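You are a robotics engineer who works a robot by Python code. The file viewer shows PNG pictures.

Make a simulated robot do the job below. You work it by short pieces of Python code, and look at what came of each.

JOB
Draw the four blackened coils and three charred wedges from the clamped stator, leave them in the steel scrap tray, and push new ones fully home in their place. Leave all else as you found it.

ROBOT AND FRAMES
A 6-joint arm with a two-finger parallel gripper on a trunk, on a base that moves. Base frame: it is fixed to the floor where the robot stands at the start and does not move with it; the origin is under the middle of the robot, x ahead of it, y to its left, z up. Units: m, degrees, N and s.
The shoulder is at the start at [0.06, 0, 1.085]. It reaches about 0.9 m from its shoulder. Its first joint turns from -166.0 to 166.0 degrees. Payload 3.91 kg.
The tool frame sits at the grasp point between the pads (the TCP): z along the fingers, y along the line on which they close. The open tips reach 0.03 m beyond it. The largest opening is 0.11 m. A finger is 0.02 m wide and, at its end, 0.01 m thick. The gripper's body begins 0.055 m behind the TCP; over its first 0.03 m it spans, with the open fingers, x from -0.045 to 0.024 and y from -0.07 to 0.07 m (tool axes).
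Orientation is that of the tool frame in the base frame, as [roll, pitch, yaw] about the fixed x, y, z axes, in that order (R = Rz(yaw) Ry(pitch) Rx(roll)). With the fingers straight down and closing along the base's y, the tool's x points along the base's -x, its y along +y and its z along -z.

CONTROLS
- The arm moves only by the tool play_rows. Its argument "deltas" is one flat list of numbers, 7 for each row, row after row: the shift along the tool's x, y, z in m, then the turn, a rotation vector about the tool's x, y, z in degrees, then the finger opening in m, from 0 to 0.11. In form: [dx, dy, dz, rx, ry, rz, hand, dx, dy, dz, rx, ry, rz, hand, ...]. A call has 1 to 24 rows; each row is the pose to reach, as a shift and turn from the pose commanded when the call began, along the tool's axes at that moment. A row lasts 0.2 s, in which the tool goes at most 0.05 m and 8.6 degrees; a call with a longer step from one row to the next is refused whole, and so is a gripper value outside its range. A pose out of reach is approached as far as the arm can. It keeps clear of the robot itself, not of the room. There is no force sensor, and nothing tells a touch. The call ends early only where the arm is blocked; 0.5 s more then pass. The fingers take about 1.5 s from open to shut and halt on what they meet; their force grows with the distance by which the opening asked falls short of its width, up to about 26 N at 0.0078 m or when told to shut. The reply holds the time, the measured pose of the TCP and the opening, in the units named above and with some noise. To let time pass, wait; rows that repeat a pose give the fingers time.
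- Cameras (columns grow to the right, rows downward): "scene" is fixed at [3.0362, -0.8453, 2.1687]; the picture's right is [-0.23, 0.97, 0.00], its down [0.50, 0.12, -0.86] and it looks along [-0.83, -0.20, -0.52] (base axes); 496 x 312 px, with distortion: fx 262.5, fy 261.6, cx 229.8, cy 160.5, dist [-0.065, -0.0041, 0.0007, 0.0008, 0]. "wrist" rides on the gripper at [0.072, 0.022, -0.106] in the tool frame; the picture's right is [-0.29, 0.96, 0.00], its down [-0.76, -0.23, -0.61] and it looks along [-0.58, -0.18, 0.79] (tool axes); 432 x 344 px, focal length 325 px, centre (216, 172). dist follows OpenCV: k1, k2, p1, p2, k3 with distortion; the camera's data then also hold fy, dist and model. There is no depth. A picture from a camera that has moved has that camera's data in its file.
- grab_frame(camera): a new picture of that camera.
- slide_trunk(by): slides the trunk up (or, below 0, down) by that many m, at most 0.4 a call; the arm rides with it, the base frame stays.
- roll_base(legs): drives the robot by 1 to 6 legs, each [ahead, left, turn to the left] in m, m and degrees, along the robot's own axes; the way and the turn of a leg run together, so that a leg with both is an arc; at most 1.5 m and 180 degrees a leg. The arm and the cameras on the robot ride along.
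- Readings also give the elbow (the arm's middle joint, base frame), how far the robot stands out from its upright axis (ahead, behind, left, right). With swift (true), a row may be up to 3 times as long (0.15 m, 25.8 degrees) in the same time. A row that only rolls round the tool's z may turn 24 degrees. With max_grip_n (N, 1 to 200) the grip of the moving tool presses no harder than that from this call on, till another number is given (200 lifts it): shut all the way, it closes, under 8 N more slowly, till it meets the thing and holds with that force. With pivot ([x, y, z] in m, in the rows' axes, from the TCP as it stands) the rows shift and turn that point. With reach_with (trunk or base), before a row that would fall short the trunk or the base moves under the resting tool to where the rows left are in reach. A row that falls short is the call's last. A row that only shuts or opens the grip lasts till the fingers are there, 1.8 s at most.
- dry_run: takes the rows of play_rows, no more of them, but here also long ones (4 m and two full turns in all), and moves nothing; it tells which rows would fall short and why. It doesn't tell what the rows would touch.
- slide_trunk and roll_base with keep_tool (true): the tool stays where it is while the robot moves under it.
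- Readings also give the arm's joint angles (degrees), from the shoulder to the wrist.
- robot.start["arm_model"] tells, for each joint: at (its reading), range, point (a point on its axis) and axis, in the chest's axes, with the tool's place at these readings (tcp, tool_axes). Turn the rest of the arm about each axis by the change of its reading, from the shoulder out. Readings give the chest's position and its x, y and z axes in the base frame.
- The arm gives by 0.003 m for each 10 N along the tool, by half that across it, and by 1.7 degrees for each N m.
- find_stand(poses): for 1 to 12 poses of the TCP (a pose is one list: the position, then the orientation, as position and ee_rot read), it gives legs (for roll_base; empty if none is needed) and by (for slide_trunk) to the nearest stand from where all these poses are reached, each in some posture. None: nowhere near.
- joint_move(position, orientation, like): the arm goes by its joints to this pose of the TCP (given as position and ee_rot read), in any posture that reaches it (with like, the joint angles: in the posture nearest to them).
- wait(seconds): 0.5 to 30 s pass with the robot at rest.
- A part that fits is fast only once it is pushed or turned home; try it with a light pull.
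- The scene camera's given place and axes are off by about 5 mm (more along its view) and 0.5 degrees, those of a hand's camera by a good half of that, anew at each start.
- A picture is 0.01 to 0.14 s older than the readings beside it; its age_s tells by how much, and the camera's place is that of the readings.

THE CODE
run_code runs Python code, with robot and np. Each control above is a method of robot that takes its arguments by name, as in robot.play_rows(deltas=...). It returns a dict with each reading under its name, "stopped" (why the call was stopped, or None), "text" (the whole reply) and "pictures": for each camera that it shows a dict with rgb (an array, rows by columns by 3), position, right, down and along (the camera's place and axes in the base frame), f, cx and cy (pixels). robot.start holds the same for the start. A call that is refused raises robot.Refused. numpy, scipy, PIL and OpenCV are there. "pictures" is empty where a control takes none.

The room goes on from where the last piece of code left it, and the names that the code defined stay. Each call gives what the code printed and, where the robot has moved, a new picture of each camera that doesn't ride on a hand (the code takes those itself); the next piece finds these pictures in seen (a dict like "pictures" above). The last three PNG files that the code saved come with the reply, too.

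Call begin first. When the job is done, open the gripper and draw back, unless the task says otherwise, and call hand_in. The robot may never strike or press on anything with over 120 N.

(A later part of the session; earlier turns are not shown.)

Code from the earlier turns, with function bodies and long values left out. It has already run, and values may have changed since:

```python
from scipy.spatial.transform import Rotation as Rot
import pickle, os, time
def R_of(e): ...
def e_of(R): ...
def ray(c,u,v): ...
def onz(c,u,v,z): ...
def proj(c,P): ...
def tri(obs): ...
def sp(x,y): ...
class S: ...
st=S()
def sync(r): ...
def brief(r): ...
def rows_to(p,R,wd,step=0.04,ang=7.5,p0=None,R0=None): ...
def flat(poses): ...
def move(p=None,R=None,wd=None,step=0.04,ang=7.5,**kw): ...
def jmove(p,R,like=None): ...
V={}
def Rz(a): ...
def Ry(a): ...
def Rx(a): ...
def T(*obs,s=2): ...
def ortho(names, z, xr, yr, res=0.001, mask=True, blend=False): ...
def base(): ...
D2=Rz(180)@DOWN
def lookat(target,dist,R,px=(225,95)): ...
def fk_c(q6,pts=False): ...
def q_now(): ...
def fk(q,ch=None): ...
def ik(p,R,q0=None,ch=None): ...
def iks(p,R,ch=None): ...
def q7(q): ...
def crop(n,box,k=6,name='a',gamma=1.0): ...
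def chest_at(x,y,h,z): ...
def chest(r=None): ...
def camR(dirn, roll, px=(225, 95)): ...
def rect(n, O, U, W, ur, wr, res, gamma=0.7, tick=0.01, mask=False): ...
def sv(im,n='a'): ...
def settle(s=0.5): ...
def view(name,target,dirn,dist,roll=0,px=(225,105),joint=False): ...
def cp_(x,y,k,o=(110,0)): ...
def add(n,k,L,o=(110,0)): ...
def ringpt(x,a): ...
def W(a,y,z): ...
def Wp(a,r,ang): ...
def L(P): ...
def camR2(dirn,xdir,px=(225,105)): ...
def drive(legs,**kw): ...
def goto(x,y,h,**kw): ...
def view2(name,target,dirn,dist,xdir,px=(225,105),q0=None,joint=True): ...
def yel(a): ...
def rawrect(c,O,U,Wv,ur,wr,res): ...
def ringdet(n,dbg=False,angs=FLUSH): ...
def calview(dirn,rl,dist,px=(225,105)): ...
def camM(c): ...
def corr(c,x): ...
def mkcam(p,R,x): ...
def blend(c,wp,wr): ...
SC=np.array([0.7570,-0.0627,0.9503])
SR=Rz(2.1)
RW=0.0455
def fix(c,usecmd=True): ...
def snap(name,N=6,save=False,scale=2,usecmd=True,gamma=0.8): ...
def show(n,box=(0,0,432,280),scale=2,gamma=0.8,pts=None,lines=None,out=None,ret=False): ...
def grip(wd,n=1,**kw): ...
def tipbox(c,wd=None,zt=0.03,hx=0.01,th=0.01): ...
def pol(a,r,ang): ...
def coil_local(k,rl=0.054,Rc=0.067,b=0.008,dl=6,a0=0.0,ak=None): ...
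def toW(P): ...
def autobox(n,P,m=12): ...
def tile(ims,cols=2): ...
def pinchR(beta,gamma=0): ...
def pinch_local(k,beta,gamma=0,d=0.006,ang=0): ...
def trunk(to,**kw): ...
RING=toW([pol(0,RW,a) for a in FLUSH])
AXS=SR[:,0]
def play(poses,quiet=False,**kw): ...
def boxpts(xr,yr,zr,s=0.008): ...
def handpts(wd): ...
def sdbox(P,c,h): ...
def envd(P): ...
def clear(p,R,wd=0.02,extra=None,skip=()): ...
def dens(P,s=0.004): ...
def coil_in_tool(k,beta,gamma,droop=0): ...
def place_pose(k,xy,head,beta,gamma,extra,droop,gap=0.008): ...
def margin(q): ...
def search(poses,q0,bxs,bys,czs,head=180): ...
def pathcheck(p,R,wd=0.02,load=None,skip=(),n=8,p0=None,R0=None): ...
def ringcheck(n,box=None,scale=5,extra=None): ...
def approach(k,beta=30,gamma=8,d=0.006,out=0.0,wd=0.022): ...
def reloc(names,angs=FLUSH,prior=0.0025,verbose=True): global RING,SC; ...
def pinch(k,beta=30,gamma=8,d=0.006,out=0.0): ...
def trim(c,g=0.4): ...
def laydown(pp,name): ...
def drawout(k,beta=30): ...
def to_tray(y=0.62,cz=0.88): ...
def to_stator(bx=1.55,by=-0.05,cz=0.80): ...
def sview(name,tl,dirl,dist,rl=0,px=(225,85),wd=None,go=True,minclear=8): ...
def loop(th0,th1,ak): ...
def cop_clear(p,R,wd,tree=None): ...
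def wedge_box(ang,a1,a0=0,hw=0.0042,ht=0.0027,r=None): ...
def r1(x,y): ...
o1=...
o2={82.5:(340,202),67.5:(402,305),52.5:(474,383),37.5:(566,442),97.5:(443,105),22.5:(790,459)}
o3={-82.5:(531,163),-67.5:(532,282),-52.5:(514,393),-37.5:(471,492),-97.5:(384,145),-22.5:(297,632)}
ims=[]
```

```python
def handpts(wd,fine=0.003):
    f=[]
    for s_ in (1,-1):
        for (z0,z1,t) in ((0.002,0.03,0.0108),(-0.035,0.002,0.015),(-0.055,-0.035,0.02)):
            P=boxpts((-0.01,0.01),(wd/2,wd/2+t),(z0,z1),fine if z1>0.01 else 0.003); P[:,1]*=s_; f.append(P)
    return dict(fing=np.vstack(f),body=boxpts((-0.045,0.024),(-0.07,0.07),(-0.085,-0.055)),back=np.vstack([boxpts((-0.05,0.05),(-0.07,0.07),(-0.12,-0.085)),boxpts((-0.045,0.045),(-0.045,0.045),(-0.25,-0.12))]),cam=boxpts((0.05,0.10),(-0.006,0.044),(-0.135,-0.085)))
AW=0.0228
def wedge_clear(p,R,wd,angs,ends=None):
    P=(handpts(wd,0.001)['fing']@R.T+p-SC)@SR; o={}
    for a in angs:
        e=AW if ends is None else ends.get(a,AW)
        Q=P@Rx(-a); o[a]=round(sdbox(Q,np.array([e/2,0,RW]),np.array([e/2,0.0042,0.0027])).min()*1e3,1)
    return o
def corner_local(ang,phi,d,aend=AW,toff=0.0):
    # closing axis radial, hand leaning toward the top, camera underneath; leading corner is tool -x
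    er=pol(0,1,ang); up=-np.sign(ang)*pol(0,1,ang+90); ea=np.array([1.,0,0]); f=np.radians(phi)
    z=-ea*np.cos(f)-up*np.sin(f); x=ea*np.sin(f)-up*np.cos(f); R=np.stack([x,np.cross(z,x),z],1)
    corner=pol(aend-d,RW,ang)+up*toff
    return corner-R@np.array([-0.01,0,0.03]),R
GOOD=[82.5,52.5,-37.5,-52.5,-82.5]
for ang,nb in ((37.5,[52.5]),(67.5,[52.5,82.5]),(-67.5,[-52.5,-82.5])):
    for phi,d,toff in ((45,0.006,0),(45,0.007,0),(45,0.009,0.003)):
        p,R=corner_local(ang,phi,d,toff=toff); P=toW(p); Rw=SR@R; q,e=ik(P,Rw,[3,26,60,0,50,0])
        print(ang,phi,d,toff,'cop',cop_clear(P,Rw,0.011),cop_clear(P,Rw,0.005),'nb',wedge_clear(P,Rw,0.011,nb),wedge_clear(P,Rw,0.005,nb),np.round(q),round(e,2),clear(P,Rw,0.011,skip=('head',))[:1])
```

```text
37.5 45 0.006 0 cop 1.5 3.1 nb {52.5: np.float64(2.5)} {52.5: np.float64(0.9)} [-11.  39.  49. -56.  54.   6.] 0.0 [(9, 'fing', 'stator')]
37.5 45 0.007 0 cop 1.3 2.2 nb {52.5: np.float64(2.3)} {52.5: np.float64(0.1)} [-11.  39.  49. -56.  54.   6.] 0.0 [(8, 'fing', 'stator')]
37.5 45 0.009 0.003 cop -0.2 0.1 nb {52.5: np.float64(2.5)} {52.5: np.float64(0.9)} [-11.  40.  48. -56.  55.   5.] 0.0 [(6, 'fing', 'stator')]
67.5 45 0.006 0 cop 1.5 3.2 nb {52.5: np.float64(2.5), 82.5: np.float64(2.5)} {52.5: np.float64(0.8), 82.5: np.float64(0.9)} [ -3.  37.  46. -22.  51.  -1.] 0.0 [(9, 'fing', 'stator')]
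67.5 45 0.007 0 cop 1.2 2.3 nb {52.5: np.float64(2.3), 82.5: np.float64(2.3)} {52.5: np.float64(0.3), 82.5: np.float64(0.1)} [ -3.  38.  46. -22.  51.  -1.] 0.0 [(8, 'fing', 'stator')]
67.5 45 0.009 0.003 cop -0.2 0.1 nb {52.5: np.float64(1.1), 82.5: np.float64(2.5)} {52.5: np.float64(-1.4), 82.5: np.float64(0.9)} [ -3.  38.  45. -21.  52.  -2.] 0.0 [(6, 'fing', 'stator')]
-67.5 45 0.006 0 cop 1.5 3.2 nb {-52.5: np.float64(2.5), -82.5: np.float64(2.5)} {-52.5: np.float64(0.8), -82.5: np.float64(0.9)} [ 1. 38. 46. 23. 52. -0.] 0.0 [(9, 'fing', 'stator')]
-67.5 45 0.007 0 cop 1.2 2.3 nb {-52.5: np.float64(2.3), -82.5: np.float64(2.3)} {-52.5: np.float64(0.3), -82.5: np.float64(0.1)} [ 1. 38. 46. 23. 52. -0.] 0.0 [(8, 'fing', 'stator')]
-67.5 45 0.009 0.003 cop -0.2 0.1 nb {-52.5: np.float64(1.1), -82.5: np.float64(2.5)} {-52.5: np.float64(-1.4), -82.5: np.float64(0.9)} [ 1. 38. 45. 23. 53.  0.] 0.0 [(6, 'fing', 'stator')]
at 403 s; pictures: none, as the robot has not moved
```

```python
def lock(n,**kw):
    c=V[n]; st.p=c['P'].copy(); st.R=c['R'].copy(); reloc([n],**kw)
def wboxes(angs=(37.5,52.5,67.5,82.5,-37.5,-52.5,-67.5,-82.5),ends=None): return [wedge_box(a,(ends or {}).get(a,AW)) for a in angs]
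def wapproach(ang,d=0.006,name='wa'):
    p,R=corner_local(ang,45,d)
    move(toW(p+[0.07,0,0.015]),SR@R,wd=0.011,quiet=True); move(toW(p+[0.018,0,0]),SR@R,step=0.015); settle(); c=snap(name,N=10); lock(name)
    show(name,box=(90,0,370,220),scale=5,gamma=0.5,pts=RING,lines=wboxes()+tipbox(c),out='a')
move(W(0.16,0,0.10),SR@camR([-1,0,-0.3],0,(225,55)),quiet=True)
wapproach(37.5)
```

```text
t 409.1 p [0.8215, -0.0448, 0.9951] e [-118.6, 25.5, 40.3] w 0.011 j [-10.2, 34.4, 0.0, 56.5, -57.1, 51.7, 8.0] stop None
reloc n 10 shift mm [ 0.3  0.6 -0.3] rms 0.4869192014180099
at 410 s; pictures: scene, a.png
```

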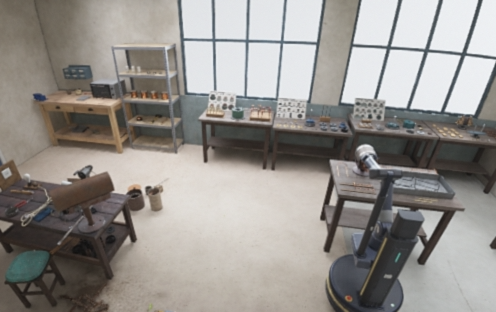

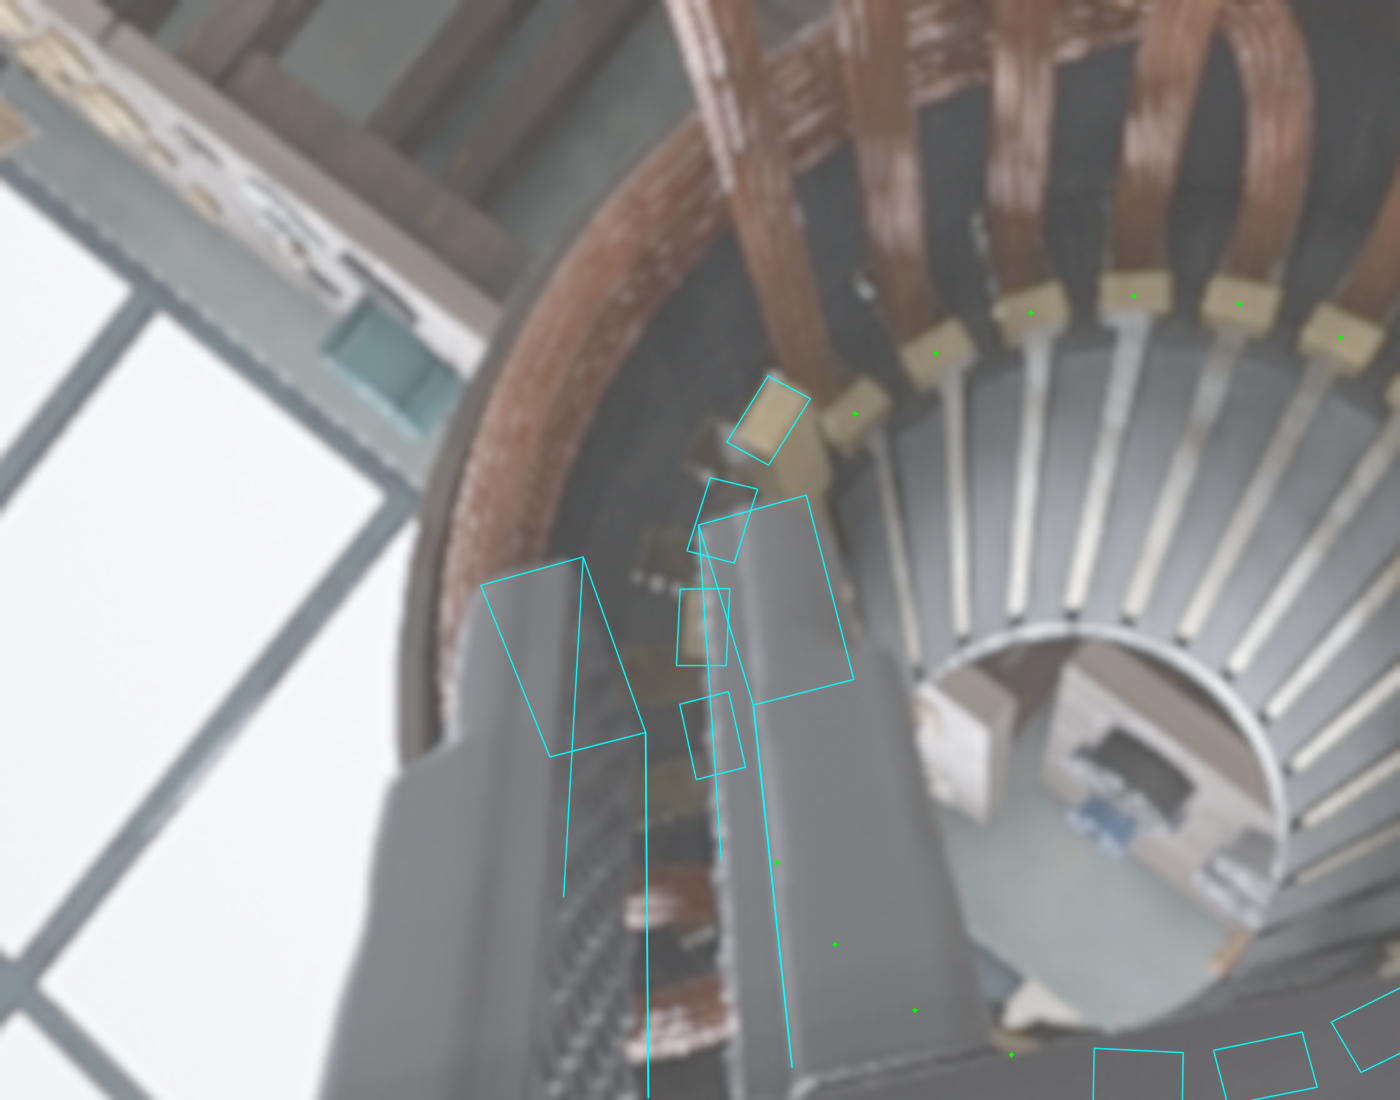

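```python
def wpinch(ang,d,toff=0,aend=AW,pull=0.02,name='wp'):
    p,R=corner_local(ang,45,d,aend,toff); Pg=toW(p)
    move(Pg,SR@R,step=0.004,quiet=True); r=settle(); print('dev',np.round((L(r['position'])-L(st.p))*1e3,1)); snap(name+'0')
    grip(0.0); r=settle(); print('w',r['width']); snap(name+'1')
    move(Pg+AXS*pull,step=0.003,quiet=True); r=settle(); print('w',r['width'],'dev',np.round((L(r['position'])-L(st.p))*1e3,1)); snap(name+'2')
    sv(tile([show(name+i,box=(170,50,300,210),scale=5,gamma=0.5,ret=True,lines=wboxes() if i!='1' else None) for i in '012'],3))
    return Pg
Pg=wpinch(37.5,0.007,0.001)
```

```text
dev [1.3 0.2 0.1]
w 0.0031
w 0.0031 dev [-1.3  1.5 -1.4]
at 415 s; pictures: scene, a.png
```

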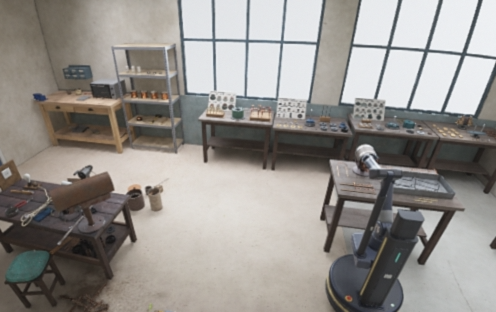

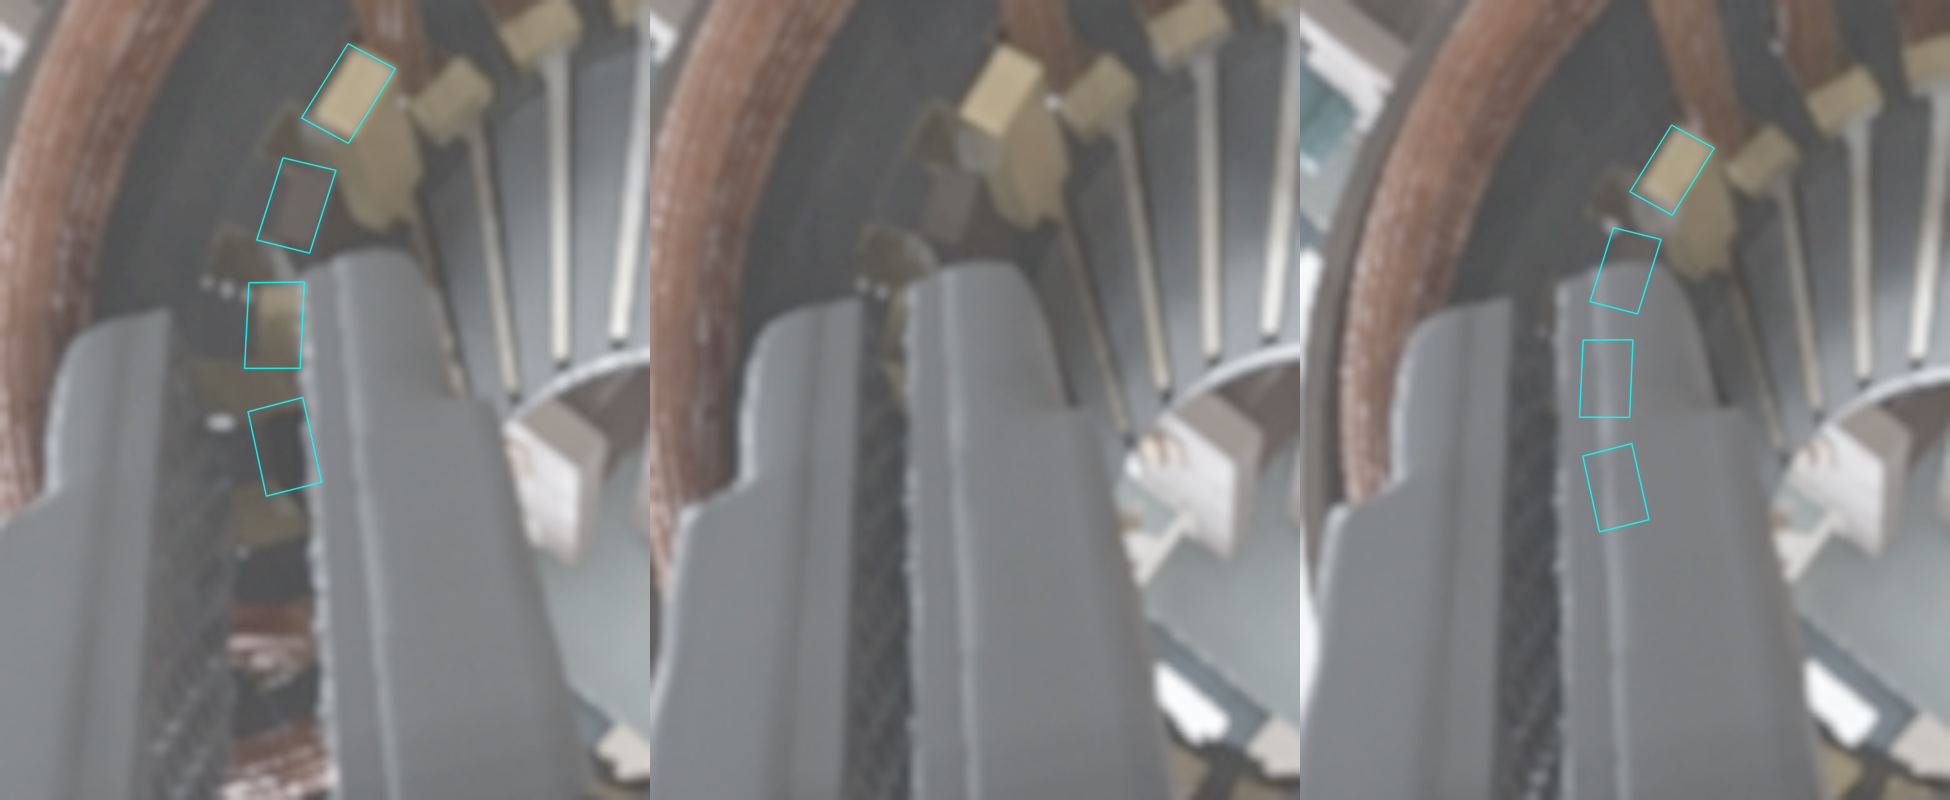

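```python
move(Pg+AXS*0.035,step=0.004); grip(0.012); move(st.p+AXS*0.03+[0,0,0.0],step=0.01,quiet=True)
c=sview('w4',[0.03,0.04,0.02],[-1,0.7,-0.25],0.24,px=(225,55))
show('w4',box=(130,0,320,130),scale=6,gamma=0.45,lines=wboxes((37.5,52.5,67.5,82.5),{37.5:AW+0.035}),out='a')
```

```text
t 416.0 p [0.8358, -0.0432, 0.9949] e [-118.3, 25.7, 40.9] w 0.0031 j [-10.2, 31.8, 0.0, 60.7, -58.3, 50.3, 9.6] stop None
w4 tcp [ 0.1257 -0.0099  0.0802] [-14.  24.  64. -50.  51.  62.] 0.0 [(82, 'fing', 'stator'), (132, 'body', 'stator')] copper 57.0
at 420 s; pictures: scene, a.png
```

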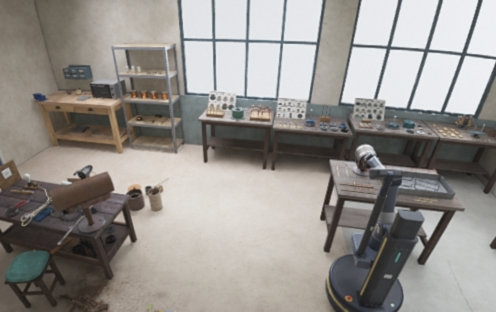

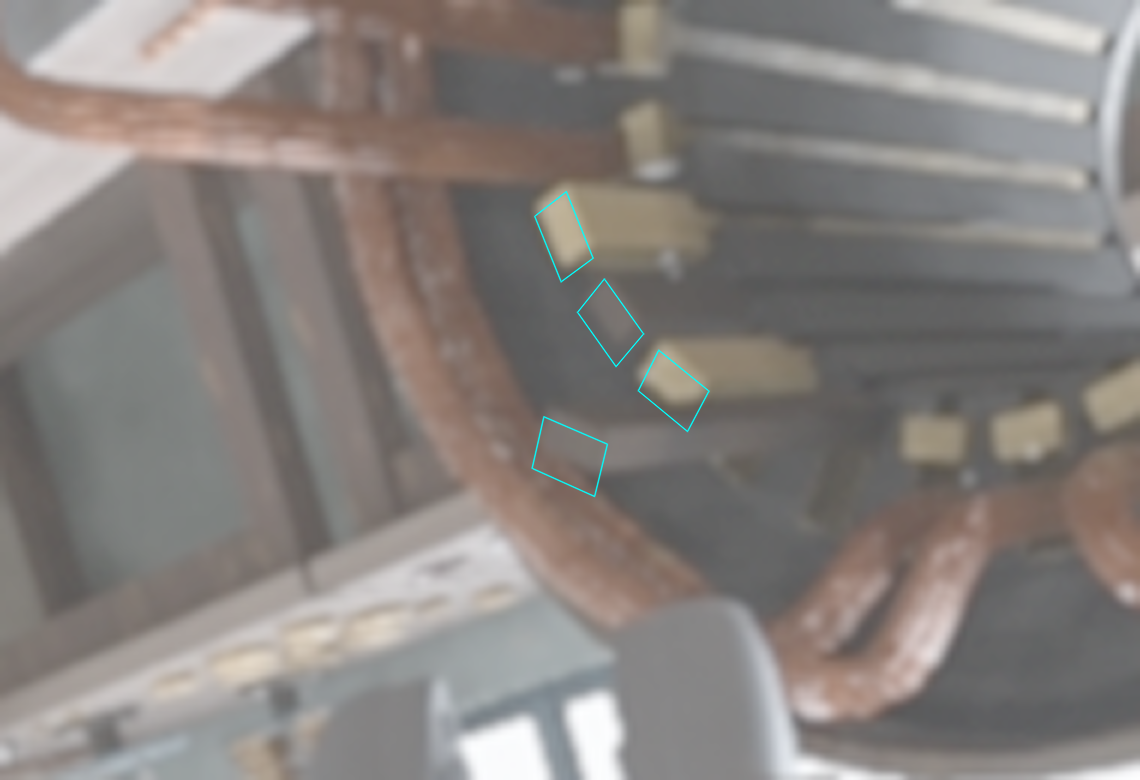

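```python
WL=0.157
def wregrip_draw(ang,aend,name):
    p,R=corner_local(ang,45,0.021,aend,toff=0.005); Pg=toW(p+[0,0,-0.001])
    move(Pg+AXS*0.06,SR@R,wd=0.016,quiet=True); move(Pg+AXS*0.03,SR@R,step=0.015,quiet=True); settle(); c=snap(name+'a'); lock(name+'a')
    Pg=toW(p+[0,0,-0.001]); print('cop',cop_clear(Pg,SR@R,0.016))
    move(Pg,SR@R,step=0.006,quiet=True); grip(0.0); r=settle(); print('w',r['width'])
    load=(np.array([pol(a,RW,ang) for a in np.linspace(aend,aend-WL,20)])-p)@R
    move(Pg+AXS*0.115,step=0.007,quiet=True); r=settle(); print('w',r['width']); snap(name+'b')
    move(Pg+AXS*0.20+[0,0,0.015],step=0.015,quiet=True); r=settle(); print('w',r['width']); c=snap(name+'c'); trim(c)
    sv(tile([show(name+i,box=(100,0,400,220),scale=3,gamma=0.5,ret=True) for i in 'bc']))
    return load
load=wregrip_draw(37.5,AW+0.035,'x1')
def wtray_pose(y,load,pitch=55):
    Rw=Ry(90-pitch)@D2; C=load@Rw.T
    pp=np.array([0.915-C[0,0],y,0.800-C[:,2].min()]); return pp,Rw
pp,Rw=wtray_pose(0.25,load); print(pp,(load@Rw.T+pp)[[0,-1]],clear(pp,Rw,0.02,load),ik(pp,Rw,[20,30,60,0,50,0]),pathcheck(pp+[0,0,0.13],Rw,load=load))
```

```text
reloc n 11 shift mm [ 0.7 -0.3  0.3] rms 0.3761225090189786
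cop 4.5
w 0.003
w 0.003
w 0.003
[0.9188 0.25   0.8474] [[0.915  0.25   0.8273]
 [0.7604 0.25   0.8   ]] [(20, 'load', 'table'), (28, 'body', 'tray'), (37, 'fing', 'table'), (38, 'fing', 'tray')] (array([ 33.8809,  39.1692,  60.6267,  23.4428,  52.2715, -43.1238]), np.float64(7.696416814177408e-15)) (7, 'load', 'head')
at 434 s; pictures: scene, a.png
```

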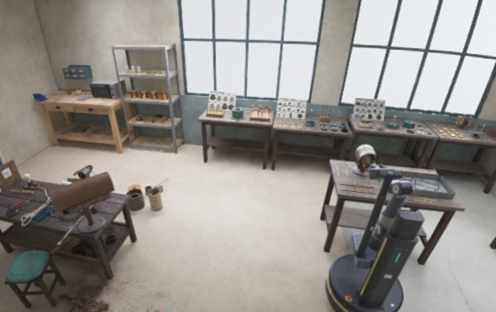

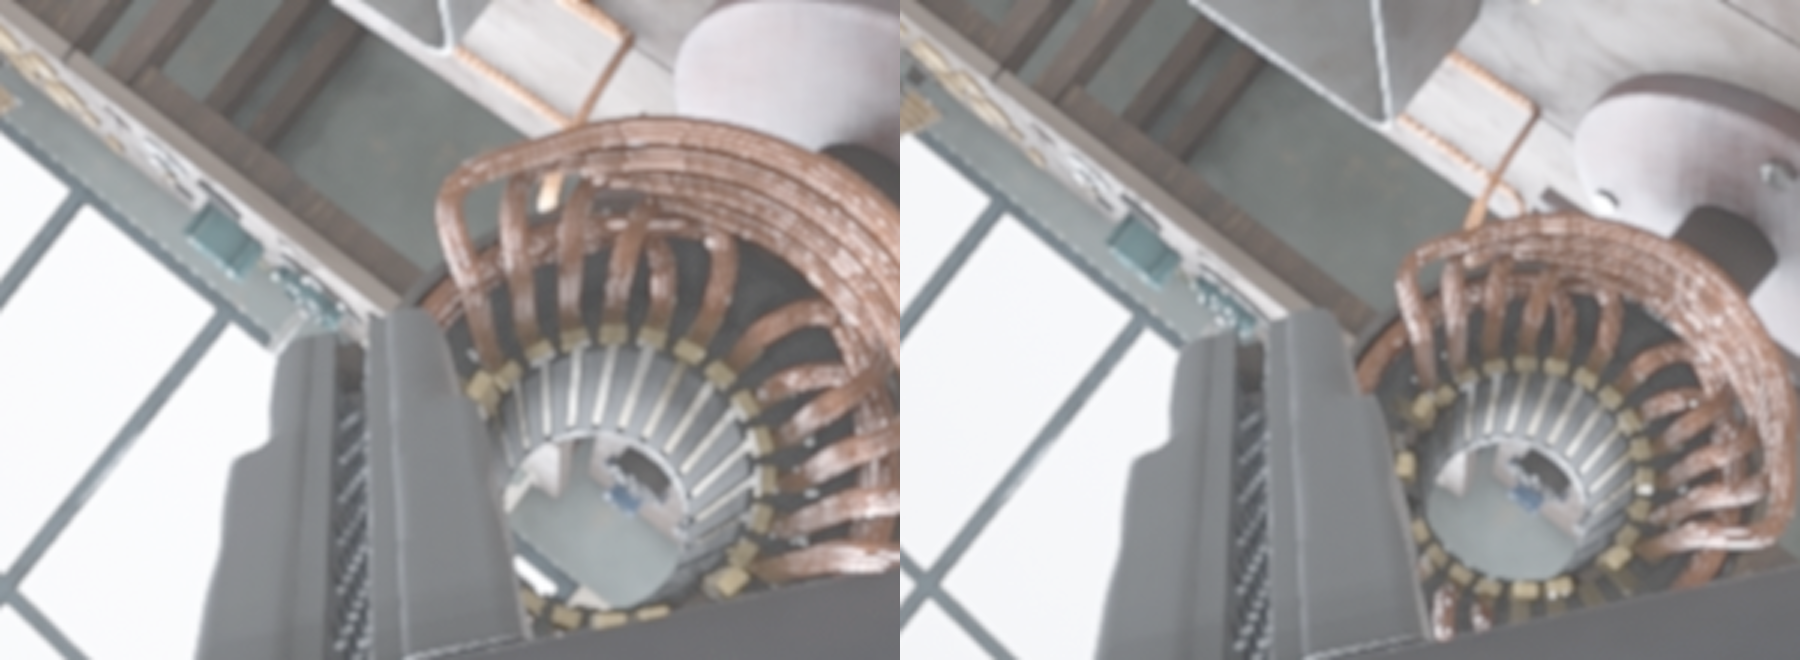

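```python
def wtotray(y,load,name):
    pp,Rw=wtray_pose(y,load)
    move(st.p+AXS*0.02+[0,0,0.02],quiet=True)
    mid=np.array([1.02,y-0.05,1.02]); print(pathcheck(mid,Rw,load=load)); move(mid,Rw,quiet=True)
    move(pp+[0,0,0.10],Rw,quiet=True); move(pp,Rw,step=0.02); r=settle(); print('w',r['width']); grip(0.03); settle()
    move(pp+[0.03,0,0.14],Rw,quiet=True)
    Rv=Ry(5)@D2; move([0.93,y+0.01,1.02],Rv,wd=0.09,quiet=True); settle(); c=snap(name); trim(c); show(name,gamma=0.7,out='b')
wtotray(0.26,load,'x1t')
move([1.0,0.0,1.06],Ry(45)@D2,wd=0.011,quiet=True)
wapproach(67.5)
```

```text
(33, 'load', 'head')
t 439.6 p [0.9176, 0.2617, 0.8445] e [-179.9, 35.3, 0.0] w 0.003 j [36.3, 41.3, 0.0, 58.3, 25.1, 53.6, -45.7] stop None
w 0.003
STOP/SHORT None 0.019096072894708
t: 444.4
position: [0.9393, 0.2641, 1.0044]
ee_rot: [180.0, 17.8, 0.4]
width: 0.0895
joint angles: [34.7, 55.2, 0.0, 0.4, 11.0, 109.6, -29.4]
out of reach, approached as far as the arm can: row 3 (row 3: joint 3 at its end (1 is at the shoulder); short by 0.007 m and 5.0 degrees)
joints allow a turn about the tool's z of: [200.0, -140.0]
t 450.8 p [0.8152, -0.0197, 0.981] e [-150.0, 40.7, 22.7] w 0.0112 j [-0.7, 34.1, 0.0, 51.2, -19.4, 49.3, -3.2] stop None
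reloc n 10 shift mm [ 0.6  0.5 -1. ] rms 0.4277291959632018
at 451 s; pictures: scene, b.png, a.png
```

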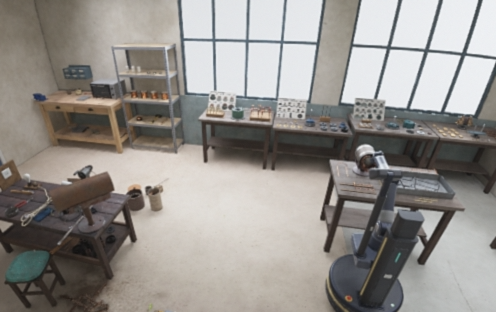

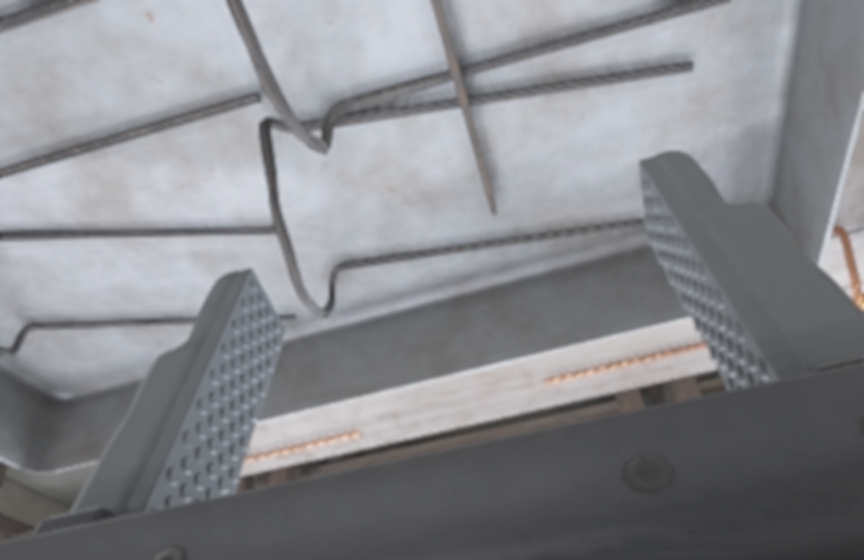

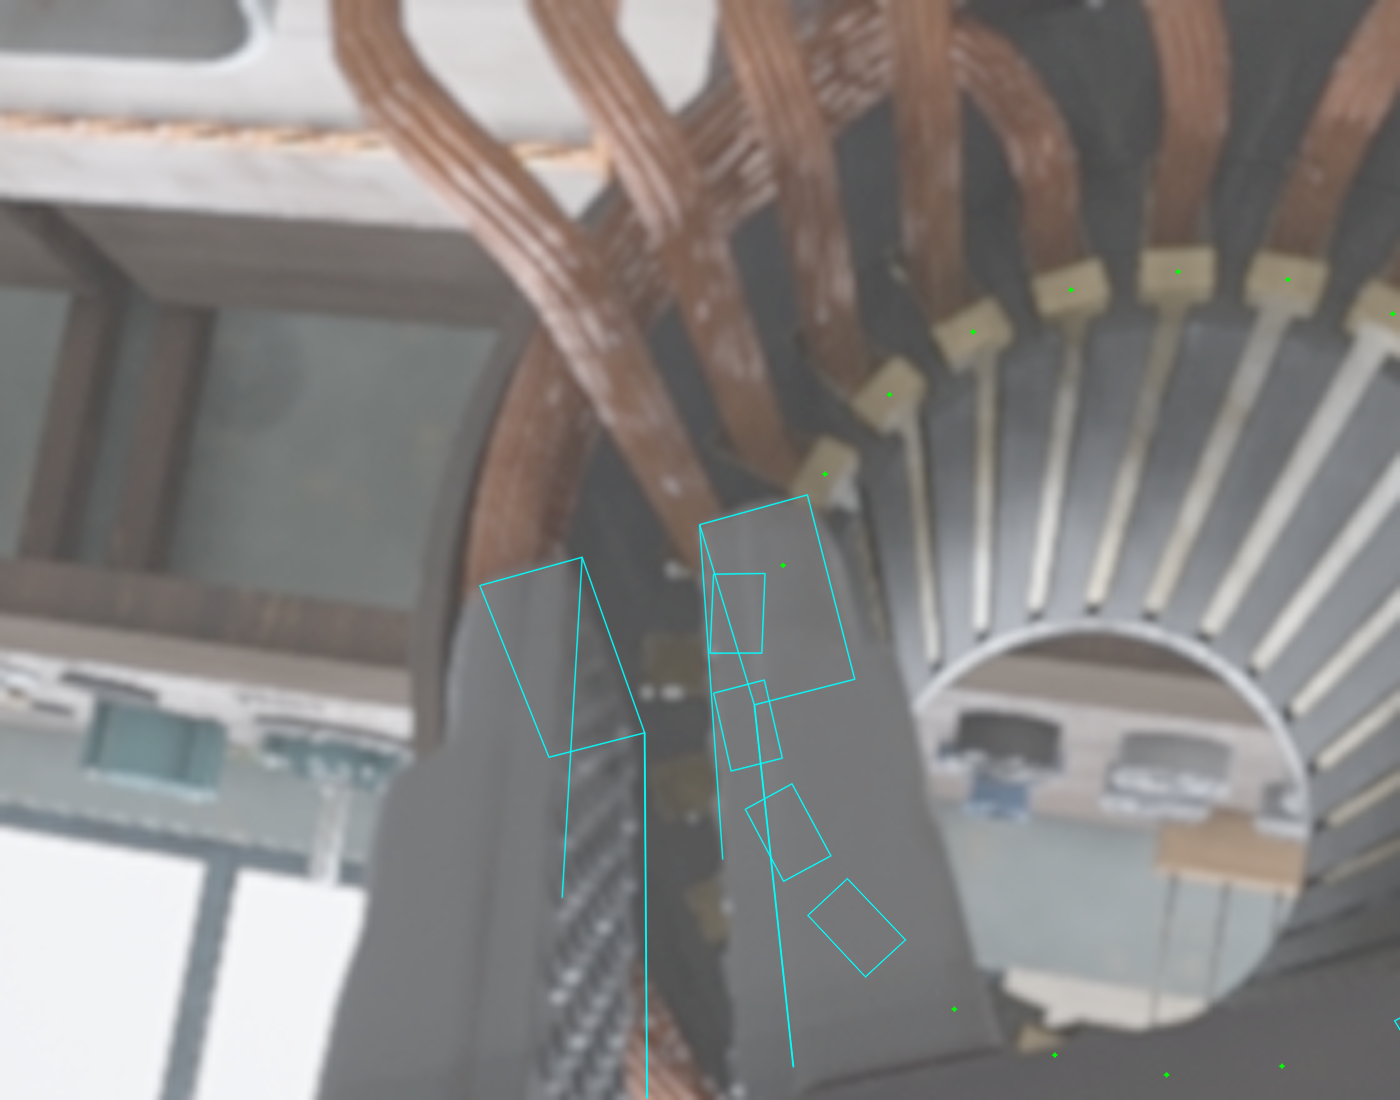

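```python
def standoff(ang,d=0.006,name='wa'):
    p,R=corner_local(ang,45,d); print('off',np.round((L(st.p)-p-[0.018,0,0])*1e3,1),np.round(np.degrees(Rot.from_matrix(st.R@(SR@R).T).as_rotvec()),2))
    move(toW(p+[0.014,0,0]),SR@R,step=0.01,quiet=True); settle(); snap(name,N=10); lock(name); print('off',np.round((L(st.p)-p-[0.014,0,0])*1e3,1))
standoff(67.5)
Pg=wpinch(67.5,0.006,-0.0003,pull=0.012)
```

```text
off [-4.1  3.5  1.4] [-0.16 -0.07 -0.12]
reloc n 11 shift mm [ 1.   0.  -0.4] rms 1.0099368930913089
off [-0.1 -0.  -0.6]
dev [ 0.5 -0.5 -0.1]
w 0.003
w 0.003 dev [-0.7 -0.9  0.4]
at 457 s; pictures: scene, a.png
```

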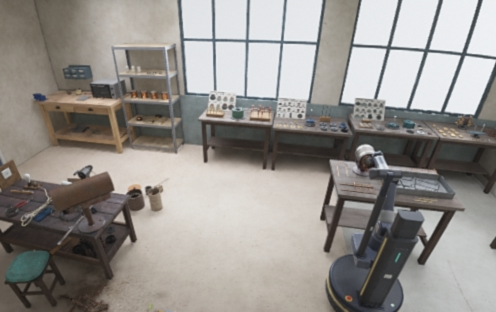

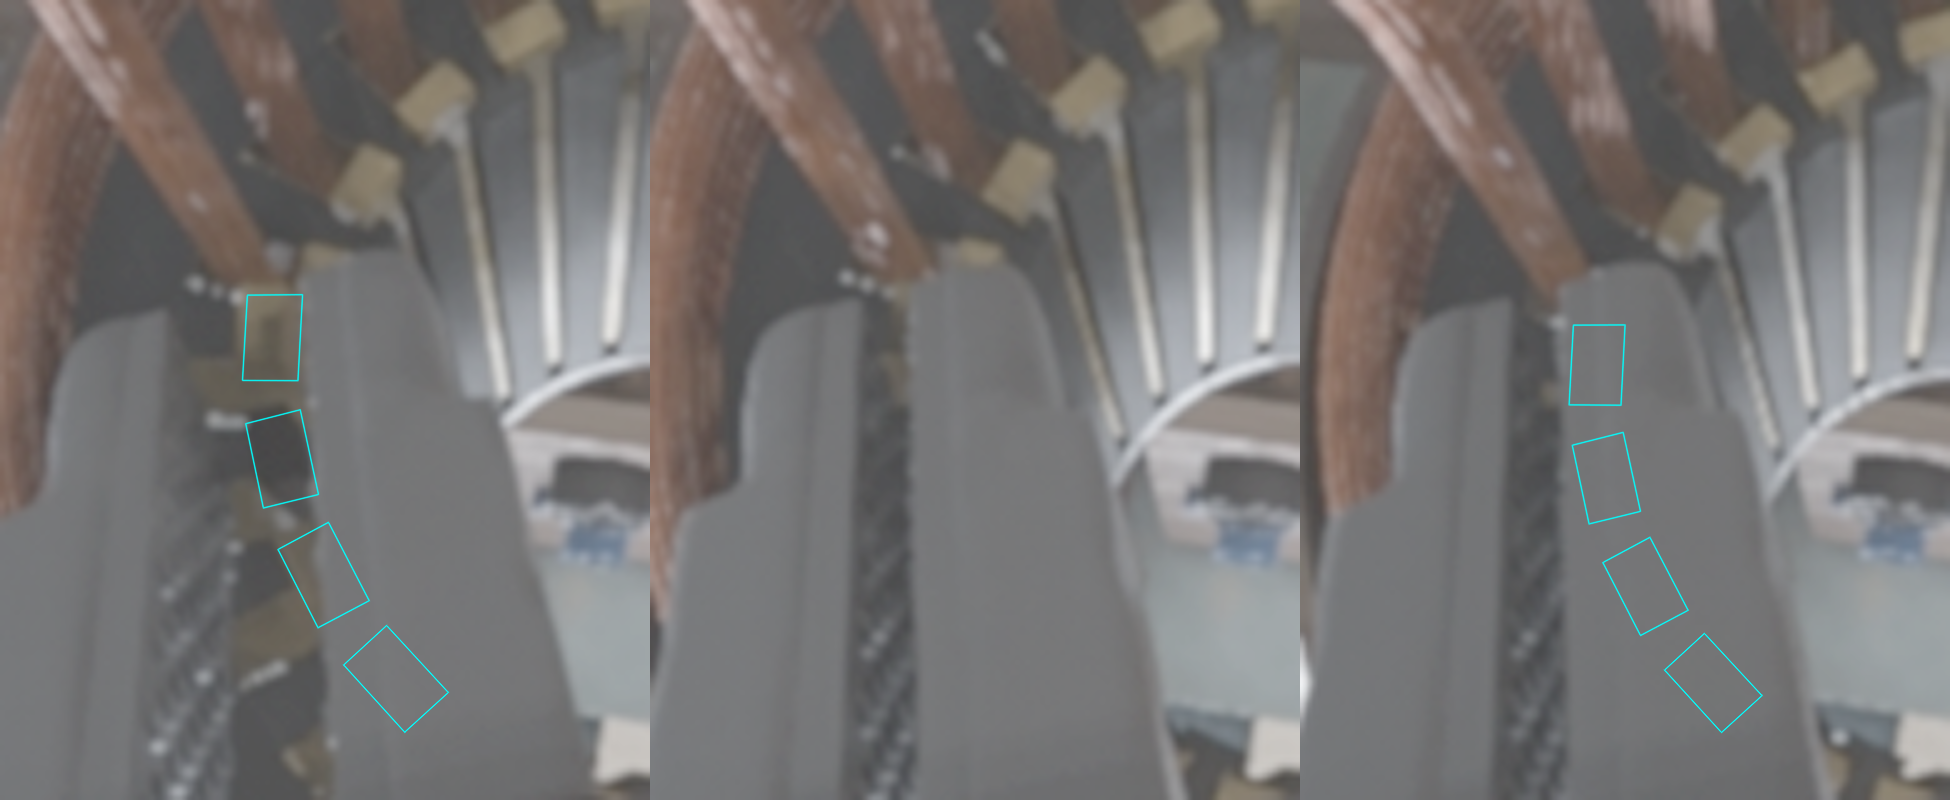

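```python
move(Pg+AXS*0.035,step=0.004); grip(0.012); move(st.p+AXS*0.03,step=0.01,quiet=True)
c=sview('w5',[0.03,0.04,0.02],[-1,0.7,-0.25],0.24,px=(225,55))
show('w5',box=(130,0,320,130),scale=6,gamma=0.45,lines=wboxes((52.5,67.5,82.5),{67.5:AW+0.035}),out='a')
```

```text
t 459.0 p [0.8361, -0.0243, 0.9803] e [-149.2, 40.5, 23.0] w 0.003 j [-1.5, 30.2, 0.0, 57.1, -21.6, 47.6, -1.1] stop None
w5 tcp [ 0.1257 -0.0099  0.0802] [-14.  23.  64. -49.  52.  62.] 0.0 [(82, 'fing', 'stator'), (132, 'body', 'stator')] copper 57.0
at 463 s; pictures: scene, a.png
```

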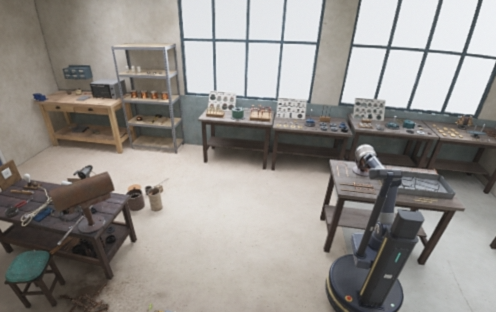

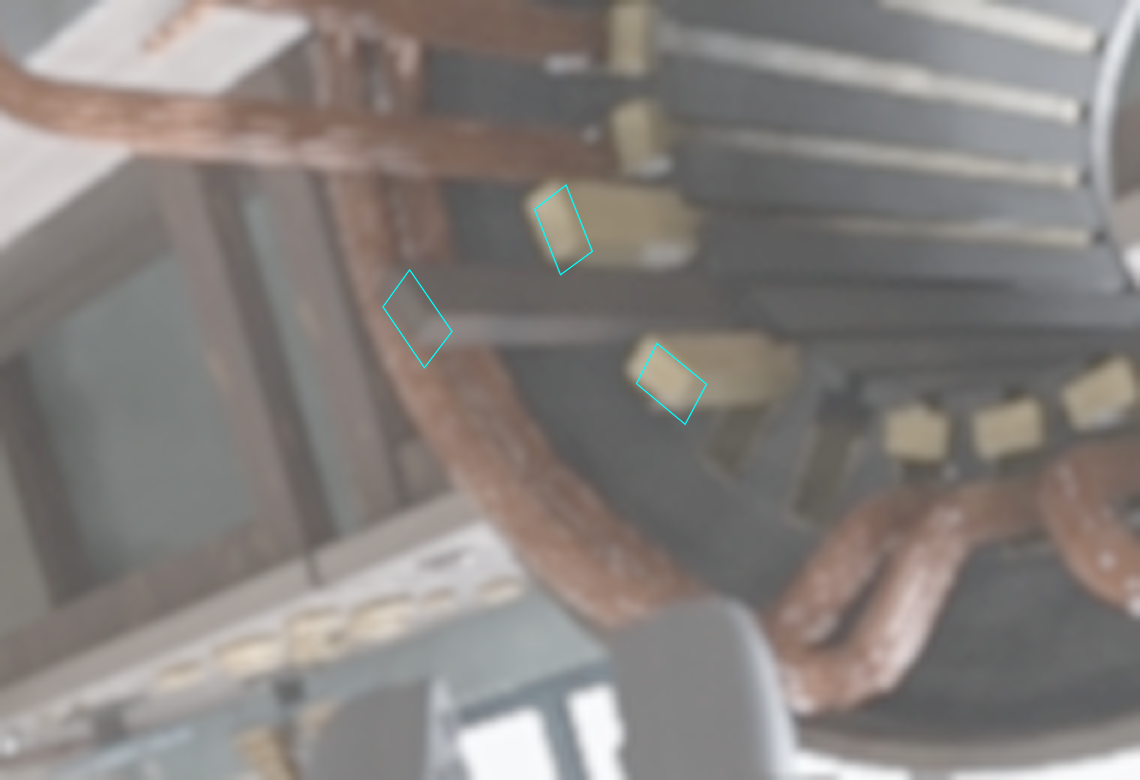

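```python
load=wregrip_draw(67.5,AW+0.035,'x2')
def wtotray(y,load,name):
    pp,Rw=wtray_pose(y,load)
    move(st.p+AXS*0.02+[0,0,0.02],quiet=True)
    mid=np.array([1.02,y-0.05,1.0]); print(pathcheck(mid,Rw,load=load)); move(mid,Rw,quiet=True)
    move(pp+[0,0,0.10],Rw,quiet=True); move(pp,Rw,step=0.02); r=settle(); print('w',r['width']); grip(0.03); settle()
    move(pp+[0.03,0,0.10],Rw,quiet=True)
    Rv=Ry(12)@D2; move([0.99,y+0.01,0.95],Rv,wd=0.09,quiet=True); settle(); c=snap(name); trim(c,0.7); show(name,gamma=0.7,out='b')
os.replace('a.png','c.png')
wtotray(0.215,load,'x2t')
move([1.0,-0.05,1.04],Ry(45)@D2,wd=0.011,quiet=True); settle(); trim(snap('tmp',N=1),0.7)
wapproach(-67.5)
```

```text
reloc n 9 shift mm [ 0.2  0.4 -0.4] rms 0.4509307910436149
cop 4.3
w 0.0029
w 0.0029
w 0.0029
(32, 'load', 'head')
t 481.8 p [0.9188, 0.2141, 0.8479] e [180.0, 35.0, -0.2] w 0.0029 j [32.3, 37.0, 0.0, 64.5, 23.7, 50.4, -42.0] stop None
w 0.0029
t 492.7 p [0.8212, -0.0974, 0.9803] e [149.6, 40.5, -18.9] w 0.011 j [3.0, 33.7, 0.0, 52.0, 25.2, 50.8, -3.0] stop None
reloc n 12 shift mm [ 1.4  0.9 -1.3] rms 0.4030378582946953
at 493 s; pictures: scene, c.png, b.png, a.png
```

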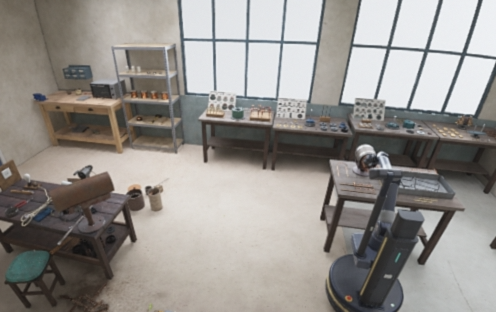

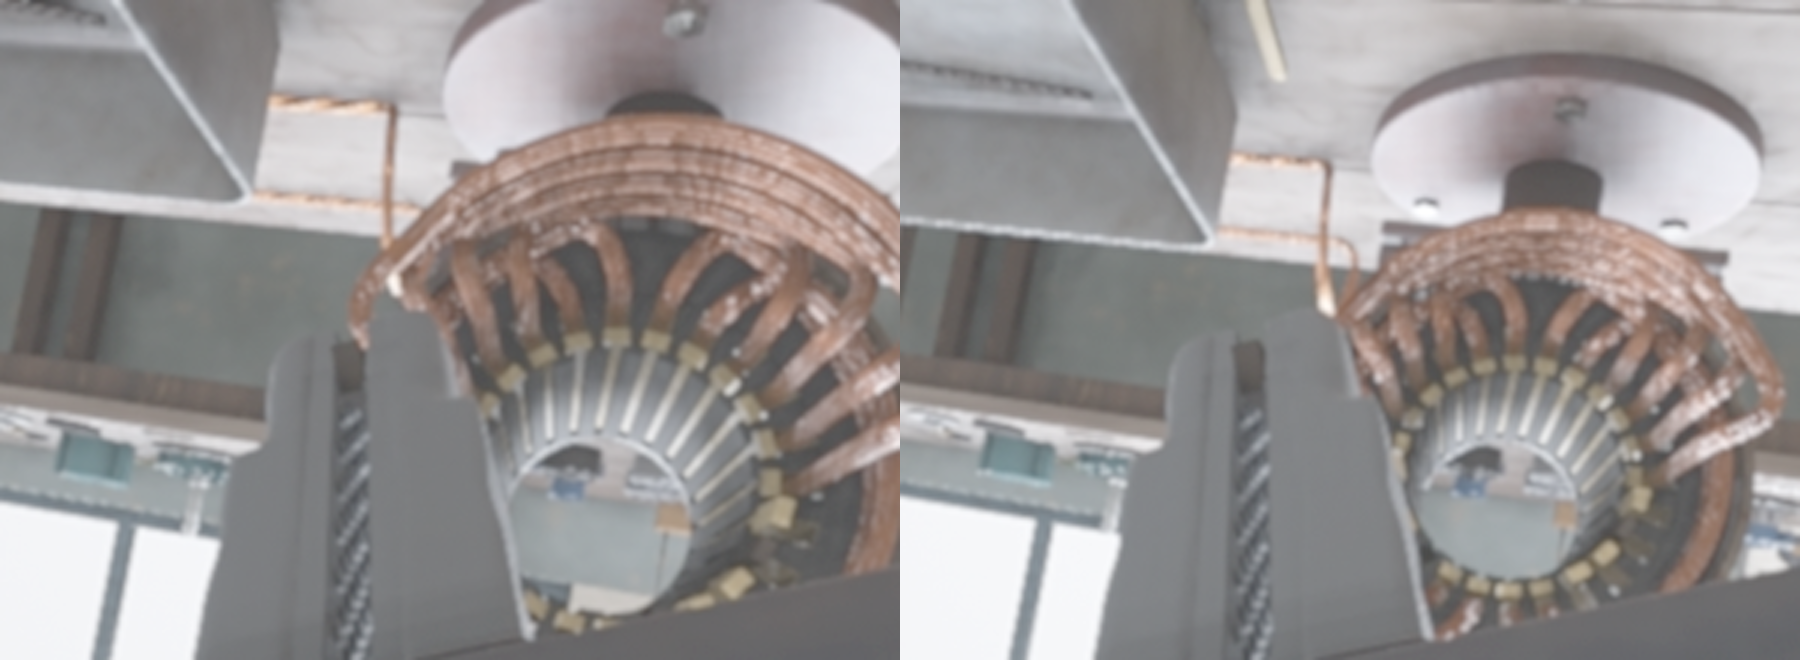

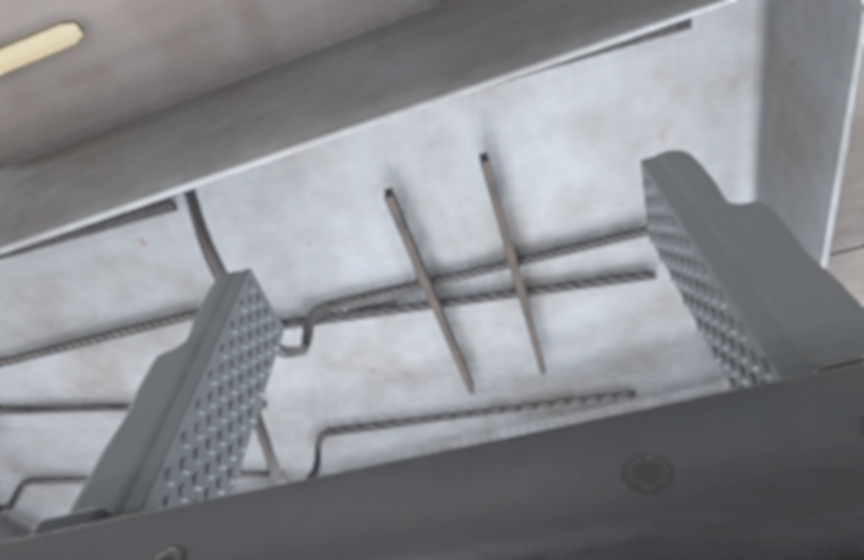

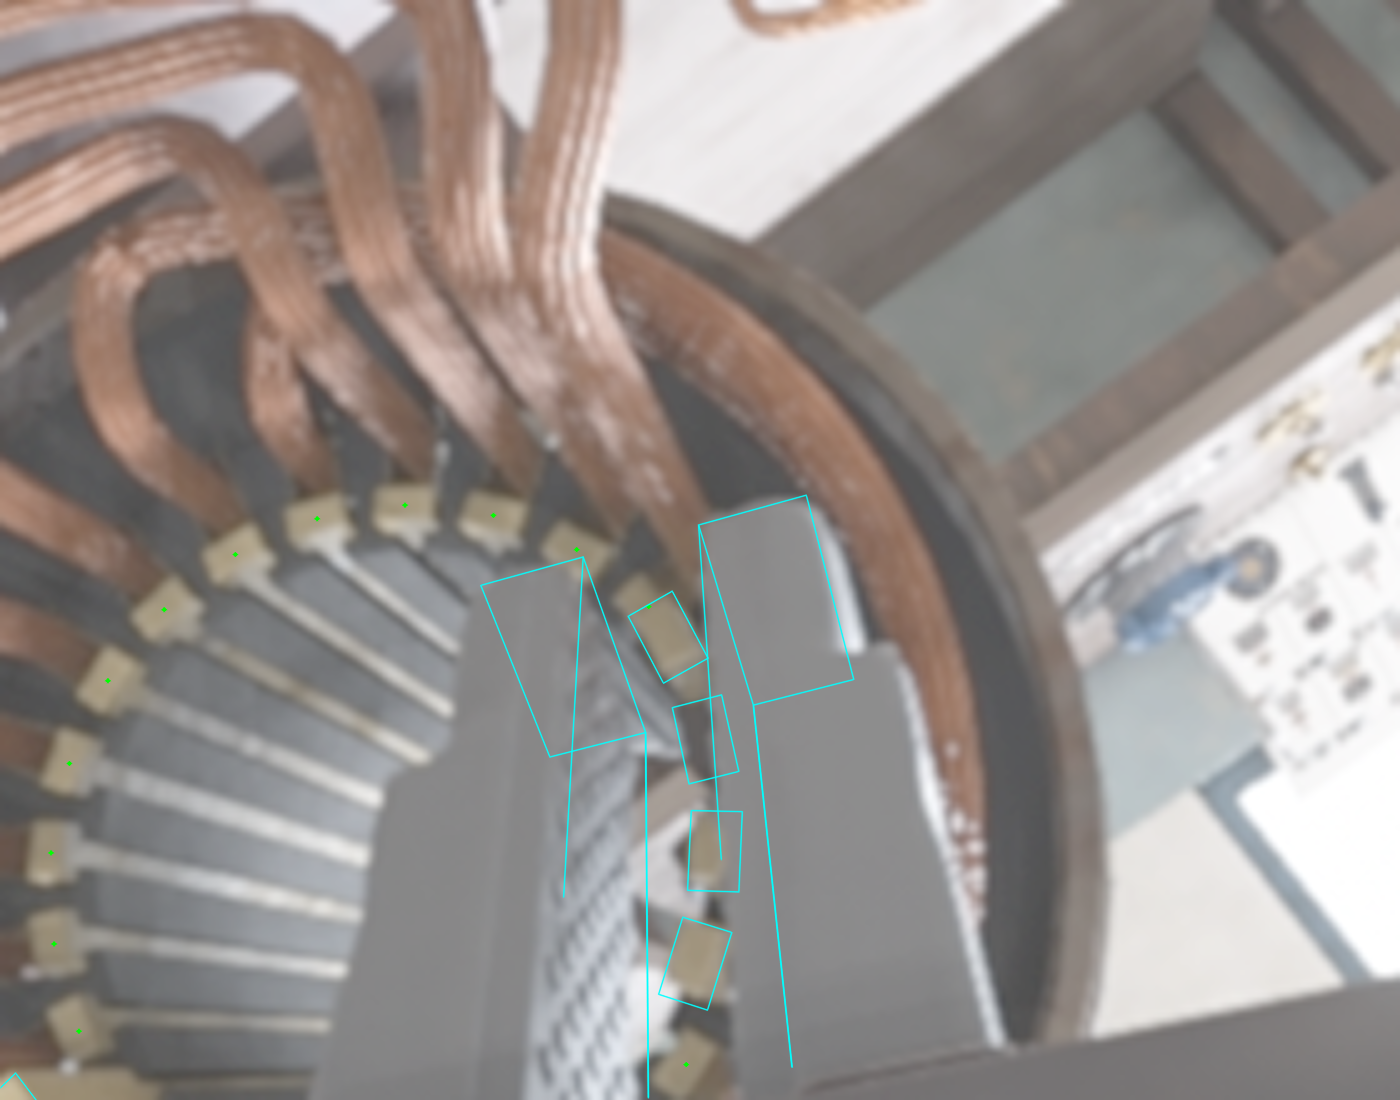

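```python
standoff(-67.5)
Pg=wpinch(-67.5,0.006,-0.0004,pull=0.012); os.replace('a.png','b.png')
if st.last['width']>0.002:
    move(Pg+AXS*0.035,step=0.004); grip(0.012); move(st.p+AXS*0.03,step=0.01,quiet=True)
    c=sview('w6',[0.03,-0.04,0.02],[-1,-0.7,-0.25],0.25,px=(225,55))
    show('w6',box=(130,0,320,130),scale=6,gamma=0.45,lines=wboxes((-37.5,-52.5,-67.5,-82.5),{-67.5:AW+0.035}),pts=RING,out='a')
```

```text
off [-1.  -1.1  0.8] [-0.03 -0.08 -0.14]
reloc n 12 shift mm [ 0.8  0.3 -0.9] rms 0.42865467155253006
off [-0.1  0.1  0. ]
dev [-1.1 -0.4 -0.9]
w 0.0029
w 0.0029 dev [-1.2  0.8 -0. ]
t 500.7 p [0.8387, -0.0971, 0.9801] e [149.6, 41.0, -19.1] w 0.0029 j [3.0, 30.4, 0.0, 57.3, 26.0, 48.6, -4.3] stop None
w6 tcp [0.1177 0.0384 0.0822] [ 17.  30.  55.  55.  65. -66.] 0.0 [(75, 'fing', 'stator'), (127, 'body', 'stator')] copper 50.7
at 505 s; pictures: scene, b.png, a.png
```

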